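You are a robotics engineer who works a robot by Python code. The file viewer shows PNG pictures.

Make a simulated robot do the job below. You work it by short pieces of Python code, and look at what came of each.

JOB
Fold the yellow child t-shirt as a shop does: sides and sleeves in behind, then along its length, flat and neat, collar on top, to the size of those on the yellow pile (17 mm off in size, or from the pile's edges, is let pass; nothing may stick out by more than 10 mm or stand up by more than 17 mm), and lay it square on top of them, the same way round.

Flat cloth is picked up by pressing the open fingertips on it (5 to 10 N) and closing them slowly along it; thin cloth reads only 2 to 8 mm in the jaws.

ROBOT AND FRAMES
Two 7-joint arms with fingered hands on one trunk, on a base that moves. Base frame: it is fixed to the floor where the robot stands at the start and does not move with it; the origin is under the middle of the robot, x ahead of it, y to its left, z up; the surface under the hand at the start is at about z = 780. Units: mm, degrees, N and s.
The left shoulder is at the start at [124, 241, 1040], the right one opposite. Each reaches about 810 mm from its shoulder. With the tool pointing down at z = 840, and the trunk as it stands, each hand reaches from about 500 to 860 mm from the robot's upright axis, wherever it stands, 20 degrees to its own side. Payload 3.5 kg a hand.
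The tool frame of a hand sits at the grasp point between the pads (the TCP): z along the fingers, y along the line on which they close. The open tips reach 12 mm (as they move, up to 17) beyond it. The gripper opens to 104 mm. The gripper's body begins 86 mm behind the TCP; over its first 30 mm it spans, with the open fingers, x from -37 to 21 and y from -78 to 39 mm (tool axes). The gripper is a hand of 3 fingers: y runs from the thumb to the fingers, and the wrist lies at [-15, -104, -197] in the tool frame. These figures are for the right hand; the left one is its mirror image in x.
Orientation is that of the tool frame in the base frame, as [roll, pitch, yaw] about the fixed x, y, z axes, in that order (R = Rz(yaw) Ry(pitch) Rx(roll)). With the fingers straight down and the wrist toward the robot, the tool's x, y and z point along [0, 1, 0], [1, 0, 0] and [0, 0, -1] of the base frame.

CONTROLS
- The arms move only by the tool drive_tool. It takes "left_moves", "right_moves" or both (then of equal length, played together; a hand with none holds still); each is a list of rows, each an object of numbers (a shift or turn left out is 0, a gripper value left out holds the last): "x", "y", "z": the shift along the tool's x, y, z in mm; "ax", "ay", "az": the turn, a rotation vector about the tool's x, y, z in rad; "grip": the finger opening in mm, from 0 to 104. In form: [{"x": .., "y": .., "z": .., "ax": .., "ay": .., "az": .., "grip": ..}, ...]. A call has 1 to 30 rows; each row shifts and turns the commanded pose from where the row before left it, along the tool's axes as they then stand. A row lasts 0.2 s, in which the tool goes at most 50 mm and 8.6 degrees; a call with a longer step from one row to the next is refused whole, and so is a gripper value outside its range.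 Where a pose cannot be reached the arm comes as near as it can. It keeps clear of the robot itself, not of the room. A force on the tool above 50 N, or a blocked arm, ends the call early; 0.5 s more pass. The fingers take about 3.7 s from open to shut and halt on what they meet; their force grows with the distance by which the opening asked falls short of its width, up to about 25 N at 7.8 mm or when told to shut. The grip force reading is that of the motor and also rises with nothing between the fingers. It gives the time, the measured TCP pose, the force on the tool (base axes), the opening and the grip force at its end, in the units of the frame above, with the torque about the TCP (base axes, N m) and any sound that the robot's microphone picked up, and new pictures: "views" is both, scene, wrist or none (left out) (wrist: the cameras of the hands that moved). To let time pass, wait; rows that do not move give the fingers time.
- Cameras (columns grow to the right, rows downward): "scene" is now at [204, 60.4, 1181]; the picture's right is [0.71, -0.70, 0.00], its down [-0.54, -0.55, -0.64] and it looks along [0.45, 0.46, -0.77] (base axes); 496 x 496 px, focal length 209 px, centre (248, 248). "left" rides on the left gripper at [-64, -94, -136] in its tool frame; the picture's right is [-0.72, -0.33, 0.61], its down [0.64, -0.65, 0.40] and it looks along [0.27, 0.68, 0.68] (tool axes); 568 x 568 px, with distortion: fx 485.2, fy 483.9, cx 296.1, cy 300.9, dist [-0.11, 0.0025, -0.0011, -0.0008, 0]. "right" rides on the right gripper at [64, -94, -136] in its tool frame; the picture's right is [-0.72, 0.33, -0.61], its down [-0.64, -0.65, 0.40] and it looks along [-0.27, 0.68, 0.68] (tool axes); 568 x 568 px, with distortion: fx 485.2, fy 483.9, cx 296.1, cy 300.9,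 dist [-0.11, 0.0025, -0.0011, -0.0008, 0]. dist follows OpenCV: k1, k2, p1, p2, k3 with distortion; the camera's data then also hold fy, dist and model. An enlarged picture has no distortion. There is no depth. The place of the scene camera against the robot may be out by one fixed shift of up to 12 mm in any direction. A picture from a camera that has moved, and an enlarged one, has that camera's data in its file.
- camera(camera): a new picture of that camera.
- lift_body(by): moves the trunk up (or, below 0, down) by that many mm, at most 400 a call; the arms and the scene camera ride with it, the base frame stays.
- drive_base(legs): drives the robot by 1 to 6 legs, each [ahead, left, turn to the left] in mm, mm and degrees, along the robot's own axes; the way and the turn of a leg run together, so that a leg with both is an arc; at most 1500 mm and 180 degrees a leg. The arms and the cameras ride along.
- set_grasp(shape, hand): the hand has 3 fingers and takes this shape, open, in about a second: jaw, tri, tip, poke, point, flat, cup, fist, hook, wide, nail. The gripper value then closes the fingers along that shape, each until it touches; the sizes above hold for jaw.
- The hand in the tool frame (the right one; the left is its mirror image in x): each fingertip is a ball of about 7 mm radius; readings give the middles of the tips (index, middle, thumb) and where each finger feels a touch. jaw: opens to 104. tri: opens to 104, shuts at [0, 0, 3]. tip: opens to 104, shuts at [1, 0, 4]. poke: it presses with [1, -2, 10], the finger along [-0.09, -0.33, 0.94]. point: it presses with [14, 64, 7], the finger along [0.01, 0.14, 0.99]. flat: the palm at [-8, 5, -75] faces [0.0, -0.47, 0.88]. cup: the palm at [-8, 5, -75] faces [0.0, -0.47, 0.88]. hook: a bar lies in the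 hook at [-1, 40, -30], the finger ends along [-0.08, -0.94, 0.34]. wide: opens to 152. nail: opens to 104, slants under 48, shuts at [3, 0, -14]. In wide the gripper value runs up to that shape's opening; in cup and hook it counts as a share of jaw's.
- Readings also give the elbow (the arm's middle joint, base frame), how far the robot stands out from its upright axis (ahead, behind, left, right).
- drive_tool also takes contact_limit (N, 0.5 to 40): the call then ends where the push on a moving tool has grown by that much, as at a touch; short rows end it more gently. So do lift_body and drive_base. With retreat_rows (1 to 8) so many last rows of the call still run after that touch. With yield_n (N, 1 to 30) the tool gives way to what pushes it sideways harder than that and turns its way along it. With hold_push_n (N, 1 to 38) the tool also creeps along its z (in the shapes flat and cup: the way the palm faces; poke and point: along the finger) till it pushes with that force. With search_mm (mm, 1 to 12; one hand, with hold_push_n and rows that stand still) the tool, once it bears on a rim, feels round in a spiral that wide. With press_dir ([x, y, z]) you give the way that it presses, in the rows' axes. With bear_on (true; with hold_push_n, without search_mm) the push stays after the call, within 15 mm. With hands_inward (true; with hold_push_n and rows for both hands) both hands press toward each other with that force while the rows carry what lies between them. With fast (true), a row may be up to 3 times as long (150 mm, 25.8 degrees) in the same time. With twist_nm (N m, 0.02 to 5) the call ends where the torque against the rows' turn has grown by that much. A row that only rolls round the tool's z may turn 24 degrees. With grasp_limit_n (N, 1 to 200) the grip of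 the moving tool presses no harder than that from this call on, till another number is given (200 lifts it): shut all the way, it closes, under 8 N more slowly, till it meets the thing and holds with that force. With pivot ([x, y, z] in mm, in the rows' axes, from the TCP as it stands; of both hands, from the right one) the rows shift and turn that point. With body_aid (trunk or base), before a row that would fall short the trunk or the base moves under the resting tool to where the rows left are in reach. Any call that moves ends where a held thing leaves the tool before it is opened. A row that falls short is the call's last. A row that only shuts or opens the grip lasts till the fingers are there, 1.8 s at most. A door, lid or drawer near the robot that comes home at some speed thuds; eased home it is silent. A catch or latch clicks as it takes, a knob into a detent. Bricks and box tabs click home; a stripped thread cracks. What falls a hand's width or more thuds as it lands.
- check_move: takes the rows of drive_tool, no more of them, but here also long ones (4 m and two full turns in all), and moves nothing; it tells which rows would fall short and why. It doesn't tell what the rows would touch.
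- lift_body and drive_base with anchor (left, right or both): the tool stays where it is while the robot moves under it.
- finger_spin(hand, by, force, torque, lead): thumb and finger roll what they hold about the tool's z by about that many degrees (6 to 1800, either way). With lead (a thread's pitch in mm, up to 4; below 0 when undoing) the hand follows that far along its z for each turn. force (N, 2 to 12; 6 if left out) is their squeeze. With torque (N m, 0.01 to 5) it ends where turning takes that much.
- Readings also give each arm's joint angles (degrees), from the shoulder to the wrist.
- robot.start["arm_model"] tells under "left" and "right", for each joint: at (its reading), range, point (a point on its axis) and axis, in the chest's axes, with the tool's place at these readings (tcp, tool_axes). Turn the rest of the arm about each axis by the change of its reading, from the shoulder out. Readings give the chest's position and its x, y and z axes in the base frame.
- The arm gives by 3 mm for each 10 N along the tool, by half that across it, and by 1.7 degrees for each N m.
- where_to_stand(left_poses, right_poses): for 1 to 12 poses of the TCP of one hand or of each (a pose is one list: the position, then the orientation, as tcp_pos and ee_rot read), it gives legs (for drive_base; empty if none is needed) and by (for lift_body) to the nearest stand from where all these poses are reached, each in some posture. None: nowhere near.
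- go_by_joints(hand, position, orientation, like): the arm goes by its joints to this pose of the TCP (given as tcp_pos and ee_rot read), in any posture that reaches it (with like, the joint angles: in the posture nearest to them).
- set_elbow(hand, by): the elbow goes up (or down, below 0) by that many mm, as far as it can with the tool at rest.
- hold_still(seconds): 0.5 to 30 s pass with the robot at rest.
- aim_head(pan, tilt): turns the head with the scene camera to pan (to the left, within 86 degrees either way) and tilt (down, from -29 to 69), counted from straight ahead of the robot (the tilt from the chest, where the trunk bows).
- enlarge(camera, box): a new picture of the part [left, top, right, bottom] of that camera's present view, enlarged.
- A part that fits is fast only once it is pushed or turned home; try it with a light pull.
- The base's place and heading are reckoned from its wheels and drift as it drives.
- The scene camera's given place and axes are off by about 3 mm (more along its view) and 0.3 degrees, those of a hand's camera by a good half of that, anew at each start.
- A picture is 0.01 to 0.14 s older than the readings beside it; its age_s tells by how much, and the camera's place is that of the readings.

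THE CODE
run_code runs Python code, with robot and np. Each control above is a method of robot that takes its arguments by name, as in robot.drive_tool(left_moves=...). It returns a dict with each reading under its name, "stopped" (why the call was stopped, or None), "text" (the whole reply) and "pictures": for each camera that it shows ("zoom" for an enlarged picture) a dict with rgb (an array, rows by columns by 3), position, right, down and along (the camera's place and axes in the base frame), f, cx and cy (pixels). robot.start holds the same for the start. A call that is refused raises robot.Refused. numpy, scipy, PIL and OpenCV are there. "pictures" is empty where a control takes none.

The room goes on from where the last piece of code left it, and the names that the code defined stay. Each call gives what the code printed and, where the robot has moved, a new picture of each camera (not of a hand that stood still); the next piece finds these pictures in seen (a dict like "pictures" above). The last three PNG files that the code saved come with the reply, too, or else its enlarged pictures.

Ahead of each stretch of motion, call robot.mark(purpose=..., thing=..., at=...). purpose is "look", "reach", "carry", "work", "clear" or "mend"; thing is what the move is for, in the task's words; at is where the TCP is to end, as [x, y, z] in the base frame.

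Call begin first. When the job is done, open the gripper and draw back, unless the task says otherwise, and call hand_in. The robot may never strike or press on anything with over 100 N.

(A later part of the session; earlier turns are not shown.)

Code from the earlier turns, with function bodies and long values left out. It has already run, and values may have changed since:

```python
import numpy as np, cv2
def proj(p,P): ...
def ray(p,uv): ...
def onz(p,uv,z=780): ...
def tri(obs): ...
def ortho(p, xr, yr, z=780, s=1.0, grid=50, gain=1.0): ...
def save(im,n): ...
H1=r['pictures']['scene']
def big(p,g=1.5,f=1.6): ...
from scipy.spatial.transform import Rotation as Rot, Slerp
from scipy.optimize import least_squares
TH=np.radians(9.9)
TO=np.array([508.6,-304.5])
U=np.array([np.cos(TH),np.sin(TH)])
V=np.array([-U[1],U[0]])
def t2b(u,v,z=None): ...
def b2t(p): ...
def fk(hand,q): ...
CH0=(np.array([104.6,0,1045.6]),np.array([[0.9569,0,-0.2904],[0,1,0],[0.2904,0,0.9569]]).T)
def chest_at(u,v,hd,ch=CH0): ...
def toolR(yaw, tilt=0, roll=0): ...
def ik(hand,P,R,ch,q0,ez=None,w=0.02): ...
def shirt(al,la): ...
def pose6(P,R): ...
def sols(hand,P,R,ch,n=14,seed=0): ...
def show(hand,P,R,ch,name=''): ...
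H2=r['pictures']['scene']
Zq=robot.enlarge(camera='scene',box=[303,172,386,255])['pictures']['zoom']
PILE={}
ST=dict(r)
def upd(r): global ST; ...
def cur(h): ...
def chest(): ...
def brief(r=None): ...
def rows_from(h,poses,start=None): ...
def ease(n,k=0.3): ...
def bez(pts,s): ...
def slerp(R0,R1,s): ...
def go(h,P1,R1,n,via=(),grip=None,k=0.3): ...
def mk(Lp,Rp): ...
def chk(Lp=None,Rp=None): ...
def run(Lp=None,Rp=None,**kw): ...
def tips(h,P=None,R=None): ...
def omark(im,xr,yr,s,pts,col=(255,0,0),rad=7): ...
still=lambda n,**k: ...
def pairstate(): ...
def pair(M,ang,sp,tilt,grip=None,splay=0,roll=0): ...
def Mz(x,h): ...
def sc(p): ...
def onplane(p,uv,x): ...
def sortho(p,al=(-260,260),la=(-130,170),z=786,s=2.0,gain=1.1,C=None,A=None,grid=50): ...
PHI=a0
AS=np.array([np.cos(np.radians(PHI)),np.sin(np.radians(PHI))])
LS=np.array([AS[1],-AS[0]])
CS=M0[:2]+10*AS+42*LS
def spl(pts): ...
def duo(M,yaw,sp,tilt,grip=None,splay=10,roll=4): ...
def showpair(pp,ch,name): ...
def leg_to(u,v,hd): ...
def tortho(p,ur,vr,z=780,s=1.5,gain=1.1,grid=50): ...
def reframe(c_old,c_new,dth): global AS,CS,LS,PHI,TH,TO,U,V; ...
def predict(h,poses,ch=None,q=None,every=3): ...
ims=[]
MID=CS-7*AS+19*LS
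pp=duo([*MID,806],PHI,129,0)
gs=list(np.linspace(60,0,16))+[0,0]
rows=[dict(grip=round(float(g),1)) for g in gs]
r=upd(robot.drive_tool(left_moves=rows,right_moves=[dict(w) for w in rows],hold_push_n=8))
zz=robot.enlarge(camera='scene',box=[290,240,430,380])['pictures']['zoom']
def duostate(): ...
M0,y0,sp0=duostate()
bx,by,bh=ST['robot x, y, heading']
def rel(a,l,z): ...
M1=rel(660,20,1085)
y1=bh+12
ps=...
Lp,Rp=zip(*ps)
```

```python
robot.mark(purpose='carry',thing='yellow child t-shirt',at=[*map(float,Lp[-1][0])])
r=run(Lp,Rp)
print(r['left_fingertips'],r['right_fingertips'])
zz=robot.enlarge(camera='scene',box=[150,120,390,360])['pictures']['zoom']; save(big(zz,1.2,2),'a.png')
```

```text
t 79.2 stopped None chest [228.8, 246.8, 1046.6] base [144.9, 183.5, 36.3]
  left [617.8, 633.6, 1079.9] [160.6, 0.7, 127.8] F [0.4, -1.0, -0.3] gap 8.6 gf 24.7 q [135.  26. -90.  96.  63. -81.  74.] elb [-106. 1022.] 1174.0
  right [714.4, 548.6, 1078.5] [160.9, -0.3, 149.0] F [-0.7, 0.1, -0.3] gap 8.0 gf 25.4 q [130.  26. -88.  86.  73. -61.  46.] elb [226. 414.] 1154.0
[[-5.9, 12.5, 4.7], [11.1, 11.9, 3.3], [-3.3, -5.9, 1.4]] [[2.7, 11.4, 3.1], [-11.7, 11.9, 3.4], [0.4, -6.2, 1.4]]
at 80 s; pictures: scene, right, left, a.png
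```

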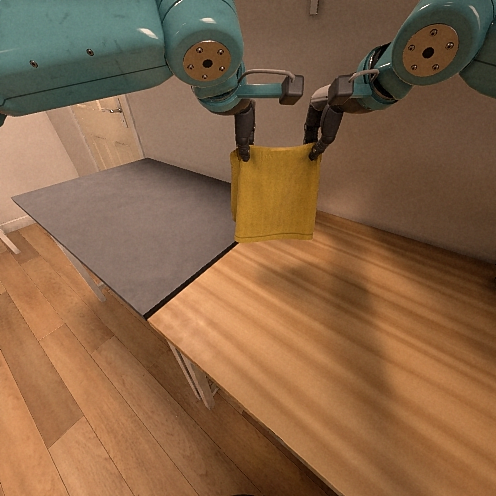

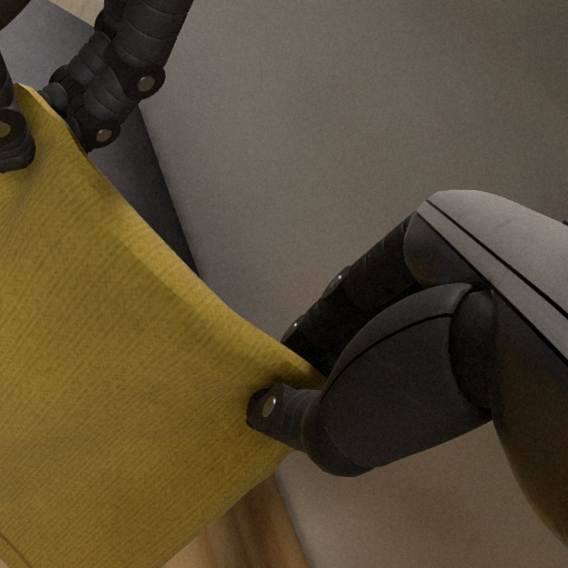

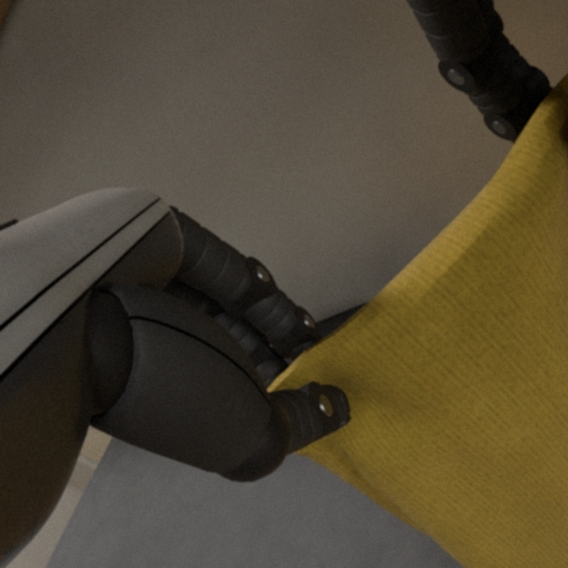

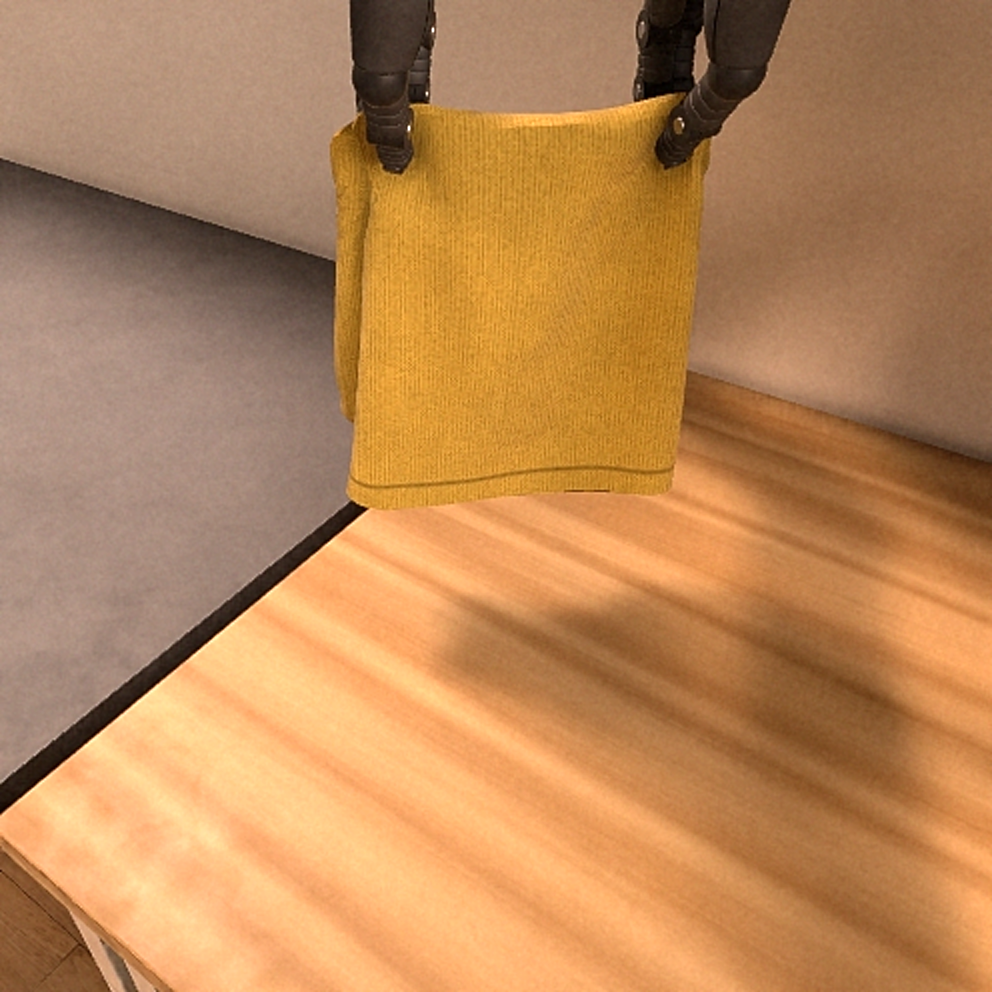

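```python
M0,y0,sp0=duostate(); print(M0,y0,sp0)
def loc(P):
    M,y,_=duostate(); return Rot.from_euler('z',-y,degrees=True).apply(np.asarray(P)-M)
def onfw(p,uv,x):
    M,y,_=duostate(); n=np.array([np.cos(np.radians(y)),np.sin(np.radians(y)),0]); o,d=ray(p,uv); return o+d*(x-(o-M)@n)/(d@n)
for n,uv in dict(hemL=(348,494),hemM=(500,497),hemR=(672,490),backL=(350,422),backLtop=(332,142),topL=(360,112),topR=(710,140),crest=(520,115)).items():
    print(n,[loc(onfw(zz,np.array(uv)/2,x)) for x in(-20,0,20,40,60)])
print(loc(zz['position']))
for uv in ((0,533),(24,566),(165,566),(290,455)):
    print(uv,[loc(onfw(seen['right'],uv,x)) for x in(-20,0,20,40)])
for uv in ((462,566),(300,455)):
    print(uv,[loc(onfw(seen['left'],uv,x)) for x in(-20,0,20,40)])
```

```text
[ 666.1  591.1 1079.2] 48.654897029056485 128.67229694071682
hemL [array([ -20. ,   88. , -186.1]), array([   0. ,   88.1, -201.6]), array([  20. ,   88.2, -217. ]), array([  40. ,   88.4, -232.4]), array([  60. ,   88.5, -247.9])]
hemM [array([ -20. ,   -0.7, -193.6]), array([   0. ,   -5.1, -209.4]), array([  20. ,   -9.4, -225.2]), array([  40. ,  -13.8, -241. ]), array([  60. ,  -18.1, -256.8])]
hemR [array([ -20. , -103.8, -194.4]), array([  -0. , -113.4, -210.3]), array([  20. , -123. , -226.1]), array([  40. , -132.6, -242. ]), array([  60. , -142.2, -257.8])]
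backL [array([ -20. ,   84.8, -137.3]), array([  -0. ,   84.8, -150.3]), array([  20. ,   84.8, -163.2]), array([  40. ,   84.8, -176.2]), array([  60. ,   84.7, -189.2])]
backLtop [array([-20. ,  86.7,   5.8]), array([-0. , 86.8,  0.1]), array([20. , 86.9, -5.6]), array([ 40. ,  87. , -11.3]), array([ 60.,  87., -17.])]
topL [array([-20. ,  74.2,  17.6]), array([-0. , 73.7, 12.5]), array([20. , 73.1,  7.4]), array([40. , 72.6,  2.3]), array([60. , 72. , -2.8])]
topR [array([-20., -81.,   3.]), array([ -0. , -89.4,  -2.8]), array([ 20. , -97.9,  -8.7]), array([  40. , -106.3,  -14.5]), array([  60. , -114.7,  -20.4])]
crest [array([-20. ,   5.5,  15.1]), array([0. , 1.5, 9.9]), array([20. , -2.6,  4.6]), array([40. , -6.6, -0.6]), array([ 60. , -10.7,  -5.8])]
[-414.4   85.1  118.4]
(0, 533) [array([ -20. ,  -30.9, -162.9]), array([  -0. ,  -31.7, -205.3]), array([  20. ,  -32.4, -247.8]), array([  40. ,  -33.1, -290.2])]
(24, 566) [array([ -20. ,  -51.4, -172.1]), array([   0. ,  -55.5, -216.1]), array([  20. ,  -59.5, -260. ]), array([  40. ,  -63.6, -304. ])]
(165, 566) [array([-20. , -89. , -89.8]), array([  -0. ,  -99.2, -120.3]), array([  20. , -109.4, -150.8]), array([  40. , -119.7, -181.3])]
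(290, 455) [array([-20. , -77.6,  -0.1]), array([ -0., -86., -16.]), array([ 20. , -94.3, -31.9]), array([  40. , -102.7,  -47.8])]
(462, 566) [array([ -20. ,   79.6, -106. ]), array([   0. ,   88. , -139.1]), array([  20. ,   96.4, -172.2]), array([  40. ,  104.9, -205.3])]
(300, 455) [array([-20. ,  77.8,   1.1]), array([ -0. ,  85.9, -14.6]), array([ 20. ,  94.1, -30.3]), array([ 40. , 102.2, -46. ])]
at 80 s; pictures: none, as the robot has not moved
```

```python
def leg_to(u,v,hd):
    x,y,h=ST['robot x, y, heading']; d=t2b(u,v)-[x,y]; th=np.radians(hd+np.degrees(TH)-h)
    a=np.radians(h)+th/2; k=np.sinc(th/2/np.pi)
    return [float((d[0]*np.cos(a)+d[1]*np.sin(a))/k),float((-d[0]*np.sin(a)+d[1]*np.cos(a))/k),float(np.degrees(th))]
lg=leg_to(-215,552,-14); print(lg)
robot.mark(purpose='carry',thing='yellow child t-shirt',at=[*map(float,t2b(430,412)),1079])
r=upd(robot.drive_base(legs=[lg])); brief(r); print(b2t(r['robot x, y, heading'][:2]),r['stands out'])
H4=r['pictures']['scene']
save(tortho(H4,(-60,700),(-60,1050),s=1.0),'a.png')
```

```text
[62.8306261013719, 4.723625923208937, -41.9]
t 82.4 stopped None chest [307.4, 199.2, 1046.5] base [200.5, 204.4, -4.1]
  left [854.3, 243.8, 1079.6] [160.7, 0.4, 87.5] F [-0.2, -0.6, -0.2] gap 6.6 gf 24.4 q [135.  26. -90.  96.  63. -81.  73.] elb [225. 812.] 1174.0
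  right [873.4, 116.6, 1078.2] [160.9, -0.3, 108.9] F [0.1, 0.4, -0.7] gap 8.0 gf 24.6 q [130.  26. -88.  86.  73. -61.  46.] elb [ 86. 132.] 1154.0
[-217.4  552.5] [720.0, 240.0, 400.0, 410.0]
at 83 s; pictures: scene, right, left, a.png
```

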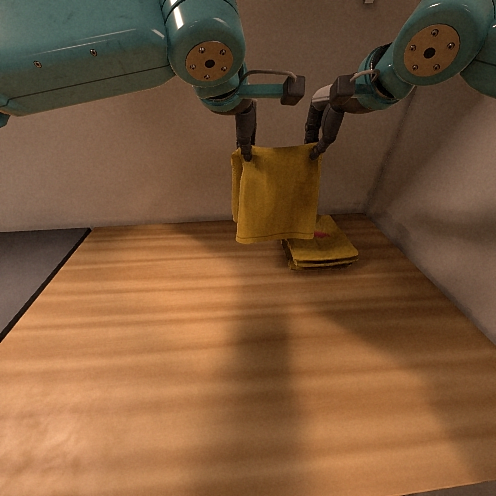

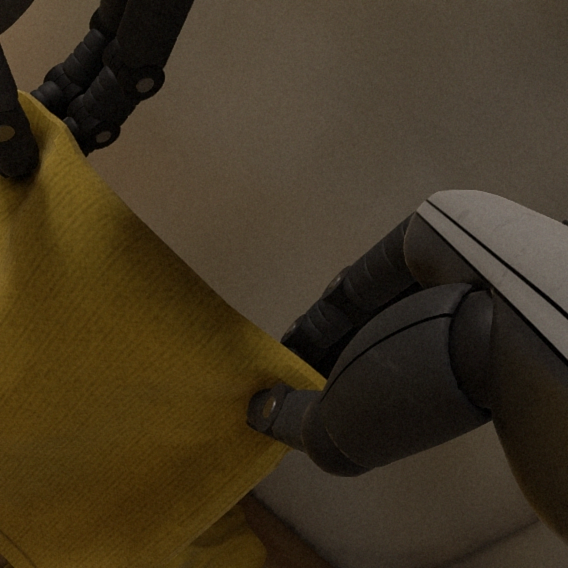

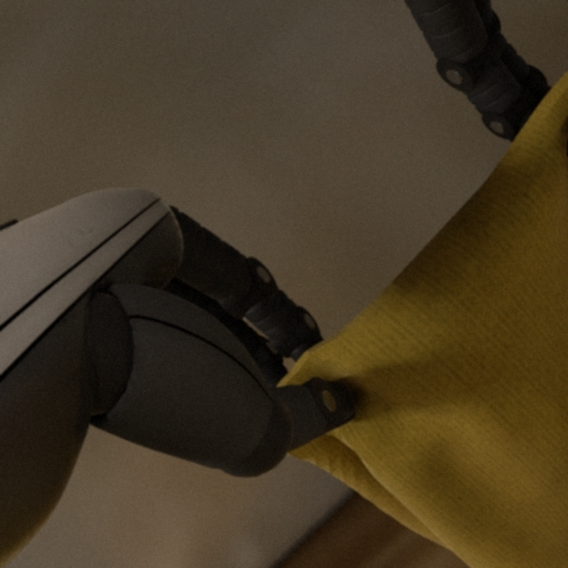

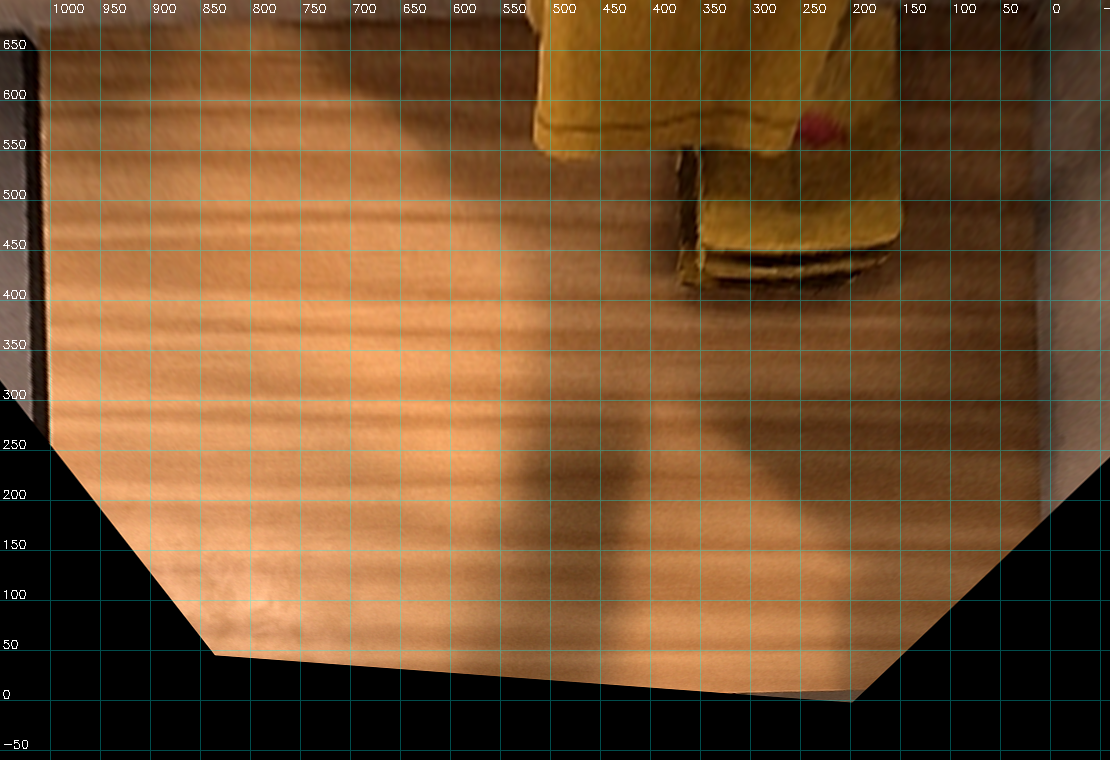

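```python
zp2=robot.enlarge(camera='scene',box=[275,195,365,285])['pictures']['zoom']; save(big(zp2,2.0,2),'a.png')
zz=robot.enlarge(camera='scene',box=[215,130,335,250])['pictures']['zoom']; save(big(zz,1.8,2),'b.png')
zl=robot.enlarge(camera='left',box=[230,280,518,568])['pictures']['zoom']; save(big(zl,2.2,1.5),'c.png')
print(ST['left_fingertips'],ST['right_fingertips'])
```

```text
[[-5.9, 12.5, 4.7], [12.0, 9.4, 3.3], [-5.3, -6.1, 1.8]] [[2.7, 11.4, 3.1], [-11.7, 11.9, 3.4], [0.4, -6.2, 1.4]]
at 83 s; pictures: a.png, b.png, c.png
```

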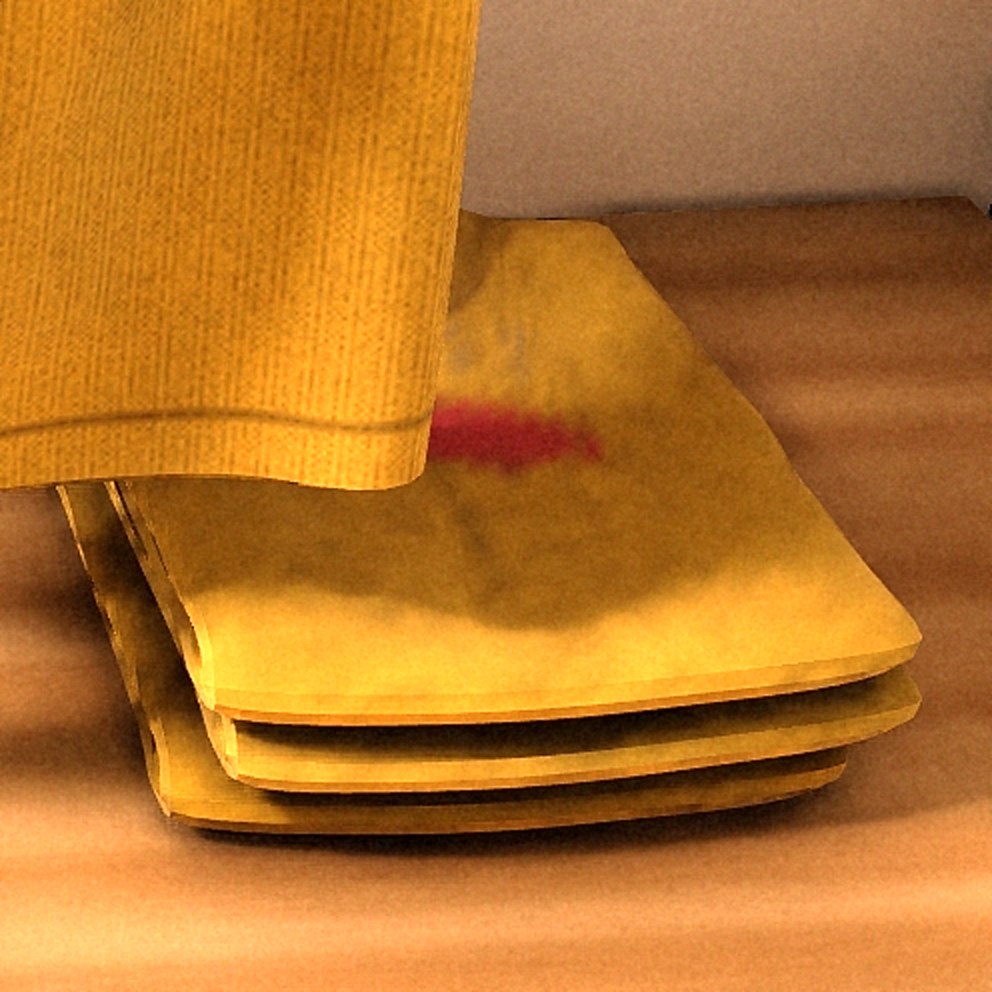

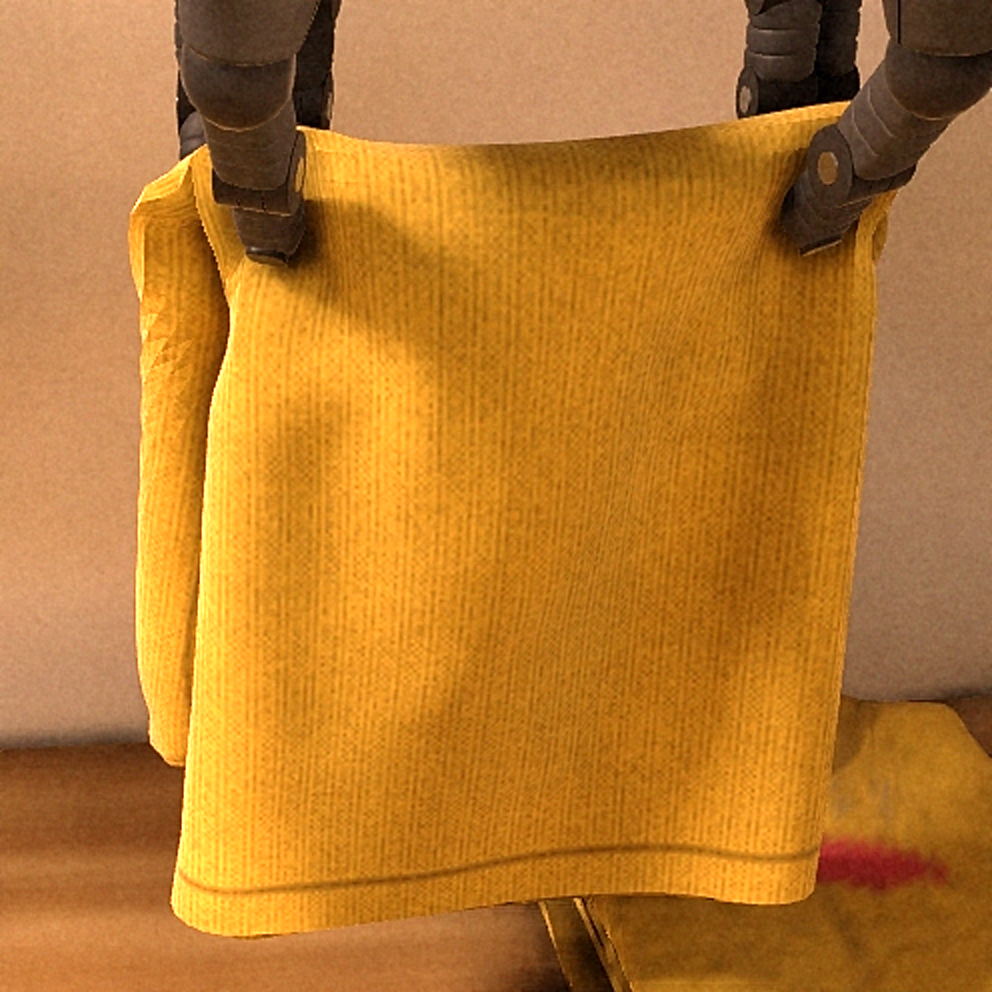

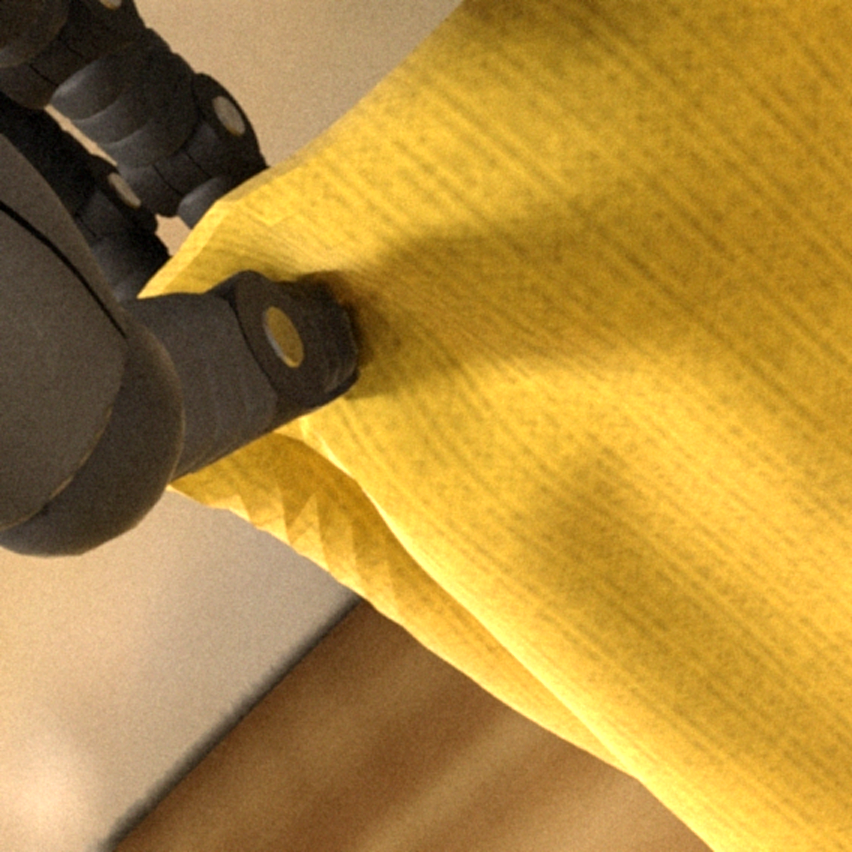

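```python
TO0=np.array([508.6,-304.5]);TH0=np.radians(9.9)
def b2t0(p):
    d=np.asarray(p)[:2]-TO0; return np.array([d@[np.cos(TH0),np.sin(TH0)],d@[-np.sin(TH0),np.cos(TH0)]])
PT={n:np.r_[b2t0(X),X[2]] for n,X in PILE.items()}
PT['tFR']=np.r_[b2t0(onz(Zq,np.array((950,284))/2,780)),780]; print(PT['tFR'])
def fitframe(obs):
    # obs: (picture, uv, table point) -> new TO, TH
    def f(x):
        c,s=np.cos(x[2]),np.sin(x[2]); o=[]
        for p,uv,q in obs:
            d=onz(p,uv,q[2])[:2]-x[:2]; o+= [c*d[0]+s*d[1]-q[0],-s*d[0]+c*d[1]-q[1]]
        return np.array(o)
    s=least_squares(f,[*TO,TH]); print('fit',s.x[:2],np.degrees(s.x[2]),'res',f(s.x)); return s.x
obs=[(zp2,np.array(uv)/2,PT[n]) for n,uv in dict(topNL=(215,706),topNR=(920,640),topFR=(605,224),botNL=(168,815),botNR=(843,770),midNL=(236,776),midNR=(920,700),umbR=(603,455),tFR=(966,197)).items()]
print(TO,np.degrees(TH)); x=fitframe(obs)
print('left far corner',b2t(onz(H4,(92,228),780)),b2t0(onz(H2,(152,200),780)),'front edge',b2t(onz(H4,(400,495),780)),b2t(onz(H4,(495,481),780)))
```

```text
[682.5   2.3 780. ]
[ 496.3 -310.5] 8.4
fit [ 506.5 -306.4] 9.768044235918598 res [ 0.7 -0.9 -1.   0.8  1.1 -0.1 -0.7 -0.2 -2.1  1.5  0.  -0.2  0.9 -0.5  0.4 -0.1  0.5 -0.2]
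left far corner [ 664.1 1015.7] [ 678.4 1002.6] front edge [  7.4 320.6] [  9.6 186.6]
at 83 s; pictures: none, as the robot has not moved
```

```python
def setframe(x):
    global TO,TH,U,V
    TO=np.array(x[:2]);TH=float(x[2]);U=np.array([np.cos(TH),np.sin(TH)]);V=np.array([-U[1],U[0]])
setframe(x)
print('base',b2t(ST['robot x, y, heading'][:2]),ST['robot x, y, heading'][2]-np.degrees(TH))
M0,y0,sp0=duostate(); print(b2t(M0),M0[2],y0,sp0)
YP=np.degrees(TH)+1.2
for uu,tl in ((600,52),(590,52),(580,50)):
    ps=[duo(bez([M0,t2b(500,290,1075),t2b(uu,277,1045)],s),y0+(YP-y0)*s,sp0+(127.5-sp0)*s,20+(tl-20)*s) for s in ease(16,0.35)]
    Lp,Rp=zip(*ps); print(uu); chk(Lp,Rp); predict('left',Lp,every=8);predict('right',Rp,every=4)
```

```text
base [-214.9  555.3] -13.868044235918598
[434.8 418.9] 1078.9 8.53957594002334 128.62600825649534
600
left_moves max step 20.1 mm 2.7 deg
right_moves max step 20.3 mm 2.7 deg
every row is in reach
left fingertips at the last pose, as now bent (base frame): [[1049.0, 123.0, 1051.0], [1047.0, 142.0, 1052.0], [1037.0, 126.0, 1039.0]]
right fingertips at the last pose, as now bent (base frame): [[1070.0, 11.0, 1051.0], [1075.0, -1.0, 1052.0], [1060.0, 4.0, 1039.0]]
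  left 7 [129.   6. -98.  74.  42. -71.  80.] err 0 elb [239. 699.] 1153
  left 15 [ 119.  -11. -107.   39.   22.  -53.   87.] err 0 elb [224. 613.] 1091
  right 3 [127.  31. -88.  85.  69. -53.  42.] err 0 elb [ 69. 106.] 1137
  right 7 [121.  34. -88.  78.  63. -37.  35.] err 0 elb [68. 92.] 1106
  right 11 [114.  30. -88.  62.  63. -17.  26.] err 0 elb [ 89. 109.] 1078
  right 15 [113.  23. -93.  47.  88.  -5.   1.] err 0 elb [110. 138.] 1069
590
left_moves max step 19.9 mm 2.7 deg
right_moves max step 20.1 mm 2.7 deg
every row is in reach
left fingertips at the last pose, as now bent (base frame): [[1039.0, 122.0, 1051.0], [1037.0, 141.0, 1052.0], [1027.0, 125.0, 1039.0]]
right fingertips at the last pose, as now bent (base frame): [[1061.0, 10.0, 1051.0], [1065.0, -2.0, 1053.0], [1051.0, 3.0, 1040.0]]
  left 7 [129.   6. -98.  74.  42. -72.  80.] err 0 elb [239. 699.] 1153
  left 15 [ 120.   -9. -107.   44.   22.  -56.   88.] err 0 elb [228. 622.] 1097
  right 3 [127.  31. -88.  86.  69. -53.  42.] err 0 elb [ 69. 106.] 1137
  right 7 [121.  35. -88.  79.  63. -37.  35.] err 0 elb [66. 90.] 1106
  right 11 [114.  31. -88.  65.  59. -18.  30.] err 0 elb [ 84. 103.] 1077
  right 15 [112.  26. -91.  53.  63.  -7.  25.] err 0 elb [101. 124.] 1068
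580
left_moves max step 19.7 mm 2.5 deg
right_moves max step 19.9 mm 2.5 deg
every row is in reach
left fingertips at the last pose, as now bent (base frame): [[1030.0, 120.0, 1051.0], [1027.0, 139.0, 1052.0], [1017.0, 123.0, 1039.0]]
right fingertips at the last pose, as now bent (base frame): [[1051.0, 8.0, 1051.0], [1056.0, -4.0, 1052.0], [1040.0, 1.0, 1040.0]]
  left 7 [130.   6. -98.  74.  43. -72.  80.] err 0 elb [239. 699.] 1154
  left 15 [ 121.   -8. -106.   48.   25.  -58.   87.] err 0 elb [229. 627.] 1104
  right 3 [127.  31. -88.  85.  69. -53.  41.] err 0 elb [ 69. 107.] 1137
  right 7 [121.  35. -88.  79.  64. -38.  34.] err 0 elb [66. 90.] 1108
  right 11 [115.  32. -88.  66.  61. -21.  28.] err 0 elb [80. 99.] 1080
  right 15 [112.  28. -89.  57.  63. -11.  24.] err 0 elb [ 95. 115.] 1068
at 83 s; pictures: scene
```

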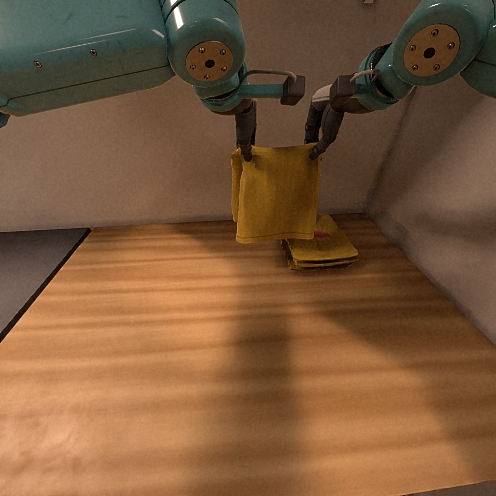

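```python
ps=[duo(bez([M0,t2b(560,410,1075),t2b(600,330,1060),t2b(602,277,1045)],s),y0+(YP-y0)*s,sp0+(127.5-sp0)*s,20+(48-20)*s) for s in ease(16,0.35)]
Lp,Rp=zip(*ps); chk(Lp,Rp); ql=predict('left',Lp,every=8);qr=predict('right',Rp,every=2)
ch=chest()
for ez in (None,1130,1200):
    q,e,pts=ik('right',Rp[-1][0],Rp[-1][1],ch,qr,ez,w=0.002); print('start',ez,q.round(),b2t(pts[3]).round(),pts[3][2].round())
    for uu,hh in ((570,174),(540,150),(510,125),(482,100)):
        p=duo(t2b(uu,275,835+hh),YP,127.5,48)[1]
        q,e,pts=ik('right',p[0],p[1],ch,q); print('   ',uu,q.round(),b2t(pts[3]).round(),pts[3][2].round())
```

```text
left_moves max step 23.1 mm 2.3 deg
right_moves max step 23.5 mm 2.3 deg
every row is in reach
left fingertips at the last pose, as now bent (base frame): [[1052.0, 124.0, 1051.0], [1049.0, 143.0, 1052.0], [1038.0, 126.0, 1039.0]]
right fingertips at the last pose, as now bent (base frame): [[1073.0, 12.0, 1051.0], [1078.0, 0.0, 1052.0], [1062.0, 5.0, 1040.0]]
  left 7 [127.  11. -97.  66.  44. -63.  71.] err 0 elb [248. 723.] 1140
  left 15 [ 118.  -12. -104.   34.   27.  -51.   80.] err 0 elb [219. 605.] 1091
  right 1 [129.  25. -88.  83.  72. -58.  44.] err 0 elb [ 84. 133.] 1149
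  right 3 [126.  22. -88.  74.  70. -52.  39.] err 0 elb [ 97. 146.] 1139
  right 5 [123.  19. -88.  64.  70. -44.  32.] err 0 elb [109. 158.] 1125
  right 7 [120.  18. -87.  55.  71. -36.  24.] err 0 elb [117. 164.] 1109
  right 9 [117.  17. -85.  49.  74. -28.  15.] err 0 elb [120. 164.] 1093
  right 11 [113.  18. -83.  45.  80. -21.   4.] err 0 elb [121. 159.] 1077
  right 13 [110.  20. -79.  43.  85. -18.  -7.] err 0 elb [119. 152.] 1063
  right 15 [109.  20. -77.  43.  88. -16. -11.] err 0 elb [118. 150.] 1057
start None [109.  20. -77.  43.  88. -16. -11.] [118. 150.] 1057.0
    570 [ 98.  28. -66.  62.  57. -20.  11.] [ 92. 111.] 1010.0
    540 [ 90.  34. -59.  74.  45. -23.  20.] [68. 91.] 978.0
    510 [ 82.  38. -55.  84.  37. -26.  25.] [43. 77.] 950.0
    482 [ 74.  41. -50.  92.  30. -27.  29.] [18. 68.] 926.0
start 1130 [ 122.   19. -114.   43.  162.   -5.  -53.] [114. 155.] 1104.0
    570 [ 122.   28. -117.   62.  161.    6.  -54.] [ 88. 114.] 1103.0
    540 [ 123.   34. -118.   74.  161.   13.  -55.] [67. 89.] 1101.0
    510 [ 122.   40. -119.   84.  159.   19.  -56.] [48. 69.] 1093.0
    482 [ 120.   44. -119.   92.  156.   24.  -57.] [31. 53.] 1082.0
start 1200 [ 122.   19. -115.   43.  162.   -5.  -53.] [113. 155.] 1105.0
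    570 [ 122.   28. -117.   62.  161.    6.  -54.] [ 88. 114.] 1103.0
    540 [ 123.   34. -118.   74.  161.   13.  -55.] [67. 89.] 1101.0
    510 [ 122.   40. -119.   84.  159.   19.  -56.] [48. 69.] 1093.0
    482 [ 120.   44. -119.   92.  156.   24.  -57.] [31. 53.] 1082.0
at 83 s; pictures: scene
```

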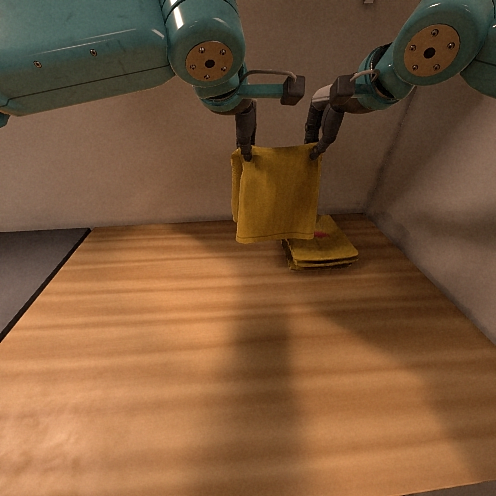

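```python
def onv0(p,uv,v):
    o,d=ray(p,uv); n=np.array([-np.sin(TH0),np.cos(TH0),0]); t=(v-(o-[*TO0,0])@n)/(d@n); X=o+t*d; return np.r_[b2t0(X),X[2]]
for uv in ((412,215),(424,203),(450,198),(468,206),(495,300),(495,268),(495,185)): print(uv,[onv0(H1,uv,v) for v in(-5,25,55)])
def chest_at(u,v,hd,ch=CH0):
    Rz=Rot.from_euler('z',hd+np.degrees(TH),degrees=True).as_matrix()
    return t2b(u,v,0)+Rz@ch[0], Rz@ch[1]
def sim(stands,segs,tl=48):
    qs={h:np.array(ST[h+'_joint angles']) for h in('left','right')}
    for st,seg in zip(stands,segs):
        ch=chest_at(*st); print('stand',st)
        for uu,vv,zz_,t in seg:
            pp=duo(t2b(uu,vv,zz_),YP,127.5,t); o=''
            for h,p in zip(('left','right'),pp):
                qs[h],e,pts=ik(h,p[0],p[1],ch,qs[h]); o+=' %s j4 %.0f e%.0f'%(h,qs[h][3],e)
            print('  ',uu,o,qs['right'].round(),'R elb',b2t(pts[3]).round(),pts[3][2].round())
app=[(470,420,1078,24),(520,390,1070,30),(570,330,1055,40),(602,277,1045,48)]
s1=[(570,275,1009,48),(540,275,985,48),(510,274,960,48)]
s2=[(510,274,960,48),(482,273,935,48),(445,272,890,48),(420,271,855,50)]
sim([(-210,590,-18),(-292,640,-21)],[app+s1,s2])
sim([(-200,610,-19),(-282,660,-22)],[app+s1,s2])
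```

```text
(412, 215) [array([-39.4,  -5. , 925.1]), array([-55.7,  25. , 947. ]), array([-71.9,  55. , 968.9])]
(424, 203) [array([-41.9,  -5. , 953.8]), array([-57.9,  25. , 973.2]), array([-73.9,  55. , 992.7])]
(450, 198) [array([-66.4,  -5. , 982.9]), array([-80.2,  25. , 999.8]), array([ -94.1,   55. , 1016.7])]
(468, 206) [array([-90.9,  -5. , 988.3]), array([-102.7,   25. , 1004.7]), array([-114.4,   55. , 1021.1])]
(495, 300) [array([-198.8,   -5. ,  916.8]), array([-201.2,   25. ,  939.4]), array([-203.6,   55. ,  962. ])]
(495, 268) [array([-167.9,   -5. ,  948.6]), array([-173. ,   25. ,  968.4]), array([-178.1,   55. ,  988.3])]
(495, 185) [array([ -94.4,   -5. , 1024.2]), array([-105.8,   25. , 1037.5]), array([-117.3,   55. , 1050.9])]
stand (-210, 590, -18)
   470  left j4 93 e0 right j4 72 e0 [126.  20. -86.  72.  75. -51.  32.] R elb [ 74. 167.] 1137.0
   520  left j4 81 e0 right j4 60 e0 [121.  17. -85.  60.  75. -41.  22.] R elb [ 88. 178.] 1117.0
   570  left j4 62 e0 right j4 45 e0 [114.  15. -80.  45.  82. -27.   0.] R elb [100. 185.] 1080.0
   602  left j4 33 e0 right j4 12 e4 [110.   2. -52.  12. 108. -26. -59.] R elb [123. 240.] 1072.0
   570  left j4 51 e0 right j4 48 e0 [ 99.  20. -61.  48.  80. -20. -18.] R elb [ 87. 160.] 1013.0
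   540  left j4 62 e0 right j4 63 e0 [ 91.  26. -57.  63.  62. -22.  -2.] R elb [ 61. 132.] 978.0
   510  left j4 69 e0 right j4 75 e0 [ 83.  31. -52.  75.  52. -24.   5.] R elb [ 34. 116.] 947.0
stand (-292, 640, -21)
   510  left j4 14 e5 right j4 11 e24 [100.   2. -27.  11. 100. -28. -78.] R elb [ 21. 267.] 1028.0
   482  left j4 35 e0 right j4 25 e0 [ 92.   7. -31.  25.  97. -28. -69.] R elb [  7. 244.] 986.0
   445  left j4 47 e0 right j4 50 e0 [ 78.  17. -36.  50.  87. -23. -51.] R elb [-37. 208.] 920.0
   420  left j4 50 e0 right j4 58 e0 [ 70.  20. -34.  58.  90. -21. -56.] R elb [-66. 202.] 884.0
stand (-200, 610, -19)
   470  left j4 92 e0 right j4 74 e0 [126.  22. -85.  74.  77. -51.  30.] R elb [ 71. 173.] 1135.0
   520  left j4 81 e0 right j4 62 e0 [121.  18. -85.  62.  77. -41.  20.] R elb [ 86. 185.] 1115.0
   570  left j4 61 e0 right j4 45 e0 [113.  16. -78.  45.  85. -28.  -4.] R elb [100. 194.] 1078.0
   602  left j4 30 e0 right j4 12 e5 [110.   3. -52.  12. 110. -28. -61.] R elb [125. 249.] 1072.0
   570  left j4 49 e0 right j4 47 e0 [101.  21. -66.  47.  91. -19. -25.] R elb [ 86. 168.] 1019.0
   540  left j4 60 e0 right j4 63 e0 [ 94.  28. -63.  63.  71. -19.  -5.] R elb [ 57. 138.] 991.0
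   510  left j4 67 e0 right j4 74 e0 [ 86.  34. -57.  74.  58. -20.   4.] R elb [ 30. 121.] 960.0
stand (-282, 660, -22)
   510  left j4 16 e10 right j4 11 e27 [100.   3. -38.  11. 112. -28. -80.] R elb [ 23. 277.] 1028.0
   482  left j4 29 e0 right j4 20 e0 [ 95.   8. -39.  20. 112. -29. -77.] R elb [ 12. 258.] 999.0
   445  left j4 43 e0 right j4 48 e0 [ 82.  21. -49.  48. 106. -20. -59.] R elb [-39. 208.] 937.0
   420  left j4 46 e0 right j4 56 e0 [ 73.  24. -44.  56. 108. -17. -65.] R elb [-67. 201.] 901.0
at 83 s; pictures: none, as the robot has not moved
```

```python
M0,y0,sp0=duostate()
ps=[duo(bez([M0,t2b(555,410,1075),t2b(595,330,1060),t2b(600,277,1046)],s),y0+(YP-y0)*s,sp0+(127.5-sp0)*s,20+(47-20)*s) for s in ease(18,0.4)]
Lp,Rp=zip(*ps)
robot.mark(purpose='carry',thing='yellow child t-shirt',at=[*map(float,Lp[-1][0])])
r=run(Lp,Rp); print(ST['left_fingertips'],ST['right_fingertips'])
zz=robot.enlarge(camera='scene',box=[255,145,375,265])['pictures']['zoom']; save(big(zz,2.0,2),'a.png')
```

```text
t 87.1 stopped None chest [307.3, 199.2, 1046.8] base [200.6, 204.4, -4.1]
  left [1038.2, 130.5, 1046.2] [133.8, -4.8, 91.0] F [-0.8, 0.3, 0.2] gap 6.4 gf 24.3 q [116. -12. -95.  34.  22. -52.  75.] elb [222. 608.] 1085.0
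  right [1062.6, 5.8, 1046.1] [133.6, 4.6, 110.6] F [0.1, -0.3, -1.0] gap 7.6 gf 25.0 q [109.  20. -77.  43.  87. -18. -10.] elb [116. 149.] 1059.0
[[-5.9, 12.5, 4.7], [12.3, 10.7, 4.0], [-5.2, -5.0, 1.2]] [[1.8, 11.6, 4.3], [-11.7, 11.9, 3.4], [0.4, -6.2, 1.4]]
at 87 s; pictures: scene, right, left, a.png
```

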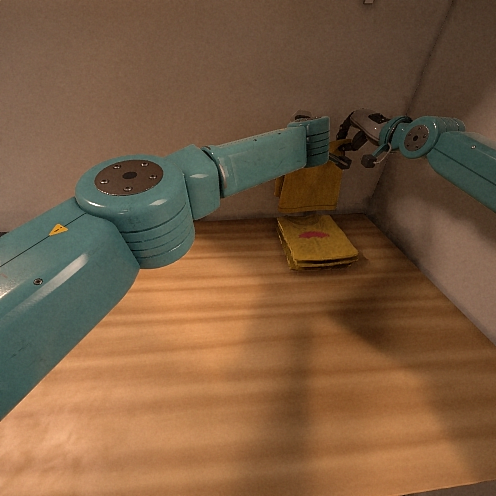

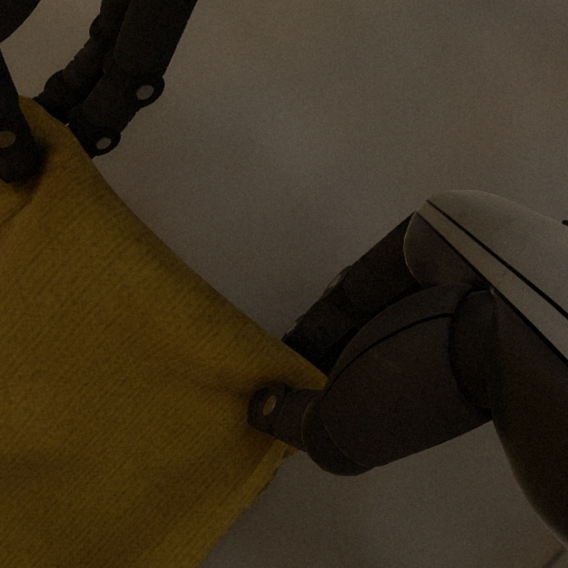

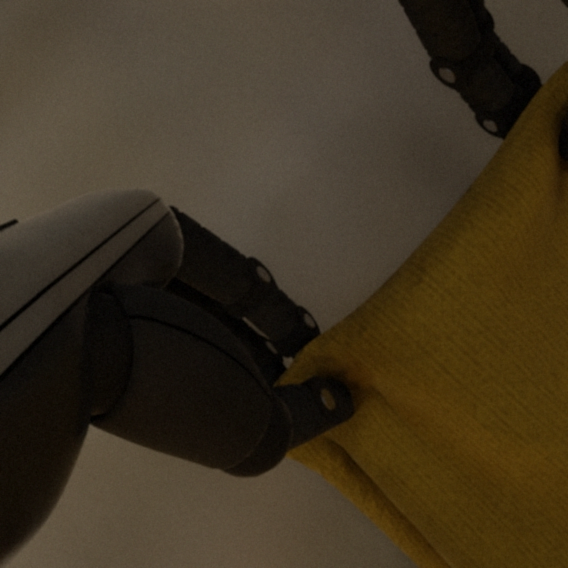

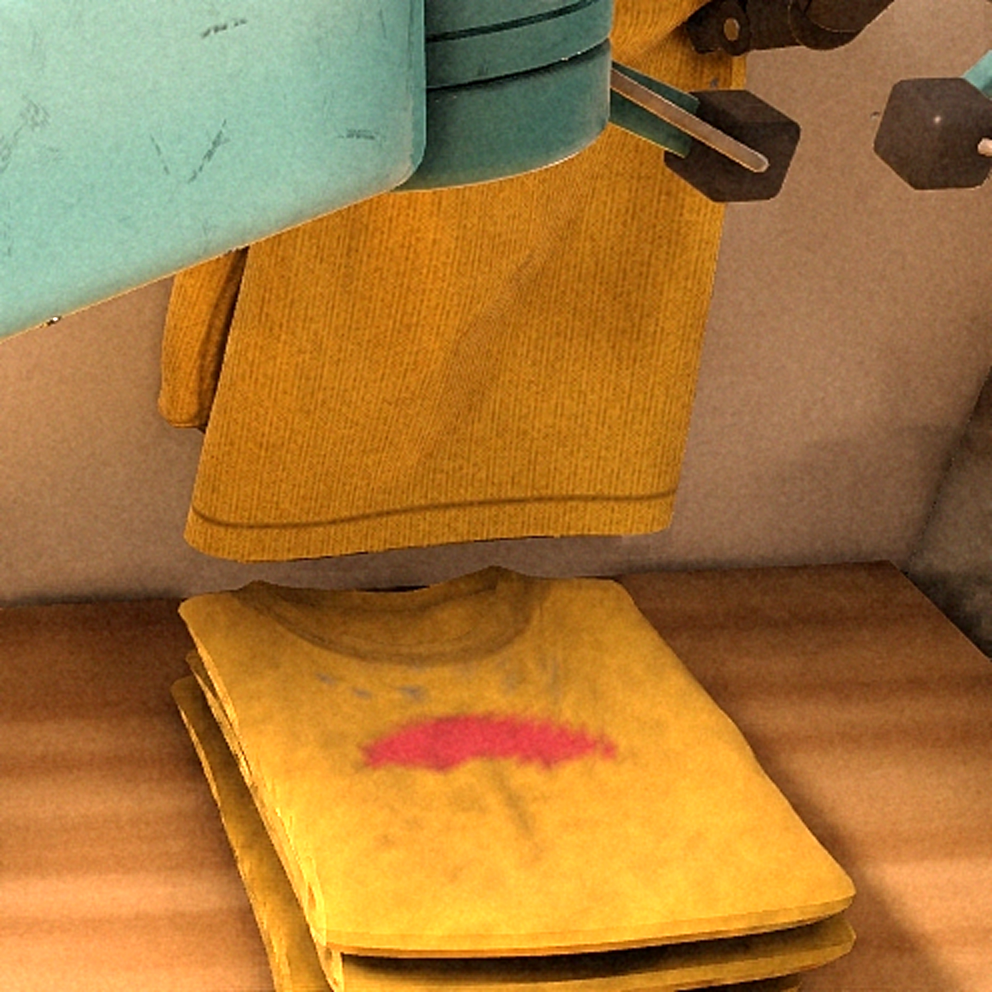

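```python
def onu(p,uv,u):
    o,d=ray(p,uv); n=np.array([*U,0]); t=(u-(o-[*TO,0])@n)/(d@n); X=o+t*d; return np.r_[b2t(X),X[2]]
for n,uv in dict(hemL=(185,540),hemL2=(250,561),hemM=(430,548),hemR=(670,528),backL=(160,410),backLb=(195,428),midR=(722,210)).items():
    print(n,[onu(zz,np.array(uv)/2,u) for u in(585,600,615,640,670)])
for n,uv in dict(topFL=(180,607),topFR=(620,582),topNR=(856,896),topNL=(327,945),cL=(260,580),cR=(497,567)).items():
    print(n,b2t(onz(zz,np.array(uv)/2,PT[n][2])),PT[n])
print(b2t(cur('left')[0]),b2t(cur('right')[0]),ST['clock'])
```

```text
hemL [array([585. , 365.9, 867.7]), array([600. , 362. , 858.9]), array([615. , 358. , 850.1]), array([640. , 351.5, 835.4]), array([670. , 343.6, 817.8])]
hemL2 [array([585. , 339.7, 857.1]), array([600. , 335.1, 848. ]), array([615. , 330.4, 838.9]), array([640. , 322.7, 823.8]), array([670. , 313.5, 805.6])]
hemM [array([585. , 269.4, 858.8]), array([600. , 262.9, 849.7]), array([615. , 256.4, 840.7]), array([640. , 245.5, 825.6]), array([670. , 232.5, 807.6])]
hemR [array([585. , 174.6, 862.2]), array([600. , 165.5, 853.2]), array([615. , 156.5, 844.3]), array([640. , 141.5, 829.4]), array([670. , 123.4, 811.5])]
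backL [array([585. , 379.8, 921.1]), array([600. , 376.3, 913.7]), array([615. , 372.7, 906.3]), array([640. , 366.8, 894. ]), array([670. , 359.7, 879.3])]
backLb [array([585. , 366.4, 913.5]), array([600. , 362.5, 905.9]), array([615. , 358.6, 898.3]), array([640. , 352.1, 885.7]), array([670. , 344.3, 870.5])]
midR [array([585. , 190.8, 985.5]), array([600. , 182.2, 979.8]), array([615. , 173.6, 974.1]), array([640. , 159.3, 964.7]), array([670. , 142.1, 953.4])]
topFL [590.5 363.7] [590.6 364.  834.6]
topFR [591.5 184.8] [591.  185.1 834.7]
topNR [402.9 184.2] [405.1 183.2 833.3]
topNL [399.8 356.4] [400.1 357.2 830.7]
cL [618.3 324.2] [619.1 325.7 827.7]
cR [618.2 224.6] [619.2 225.  828.1]
[598.1 340.4] [601.  213.3] 87.1
at 87 s; pictures: none, as the robot has not moved
```

```python
def duo2(u,v,z,tilt,splay,roll,sp,skew,grip=None):
    M=t2b(u,v,z); l,r_=duo(M,YP,sp,tilt,grip,splay,roll)
    d=t2b(604,v,838)-M; d/=np.linalg.norm(d)
    return (l[0]-d*skew/2,l[1],grip),(r_[0]+d*skew/2,r_[1],grip)
ps=[duo2(600+3*s,277+2*s,1046-6*s,47,10-6*s,4+7*s,127.5-3*s,4.5*s) for s in ease(7,0.4)]
Lp,Rp=zip(*ps); chk(Lp,Rp); predict('left',Lp,every=9);predict('right',Rp,every=9)
robot.mark(purpose='carry',thing='yellow child t-shirt',at=[*map(float,Lp[-1][0])])
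r=run(Lp,Rp); print(ST['left_fingertips'],ST['right_fingertips'])
zz=robot.enlarge(camera='scene',box=[255,145,375,265])['pictures']['zoom']; save(big(zz,2.0,2),'a.png')
```

```text
left_moves max step 1.0 mm 1.8 deg
right_moves max step 1.9 mm 1.8 deg
every row is in reach
left fingertips at the last pose, as now bent (base frame): [[1053.0, 126.0, 1049.0], [1052.0, 145.0, 1047.0], [1039.0, 127.0, 1038.0]]
right fingertips at the last pose, as now bent (base frame): [[1075.0, 15.0, 1044.0], [1079.0, 3.0, 1043.0], [1062.0, 9.0, 1033.0]]
  left 6 [115.  -8. -93.  40.  18. -52.  86.] err 0 elb [233. 626.] 1079
  right 6 [106.  18. -69.  39.  97. -19. -19.] err 0 elb [122. 157.] 1046
t 89.5 stopped None chest [307.4, 199.3, 1046.8] base [200.6, 204.4, -4.1]
  left [1042.4, 132.4, 1042.1] [132.8, 4.7, 90.4] F [-0.5, 0.0, 0.1] gap 6.4 gf 25.2 q [114.  -8. -93.  39.  18. -52.  86.] elb [232. 624.] 1078.0
  right [1065.9, 9.3, 1037.1] [133.0, -4.4, 111.7] F [0.3, -0.2, -1.0] gap 7.6 gf 25.3 q [106.  18. -69.  38.  97. -20. -20.] elb [122. 159.] 1045.0
[[-5.9, 12.5, 4.7], [12.3, 10.7, 4.0], [-5.2, -5.0, 1.2]] [[1.8, 11.6, 4.3], [-11.7, 11.9, 3.4], [0.4, -6.2, 1.4]]
at 90 s; pictures: scene, right, left, a.png
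```

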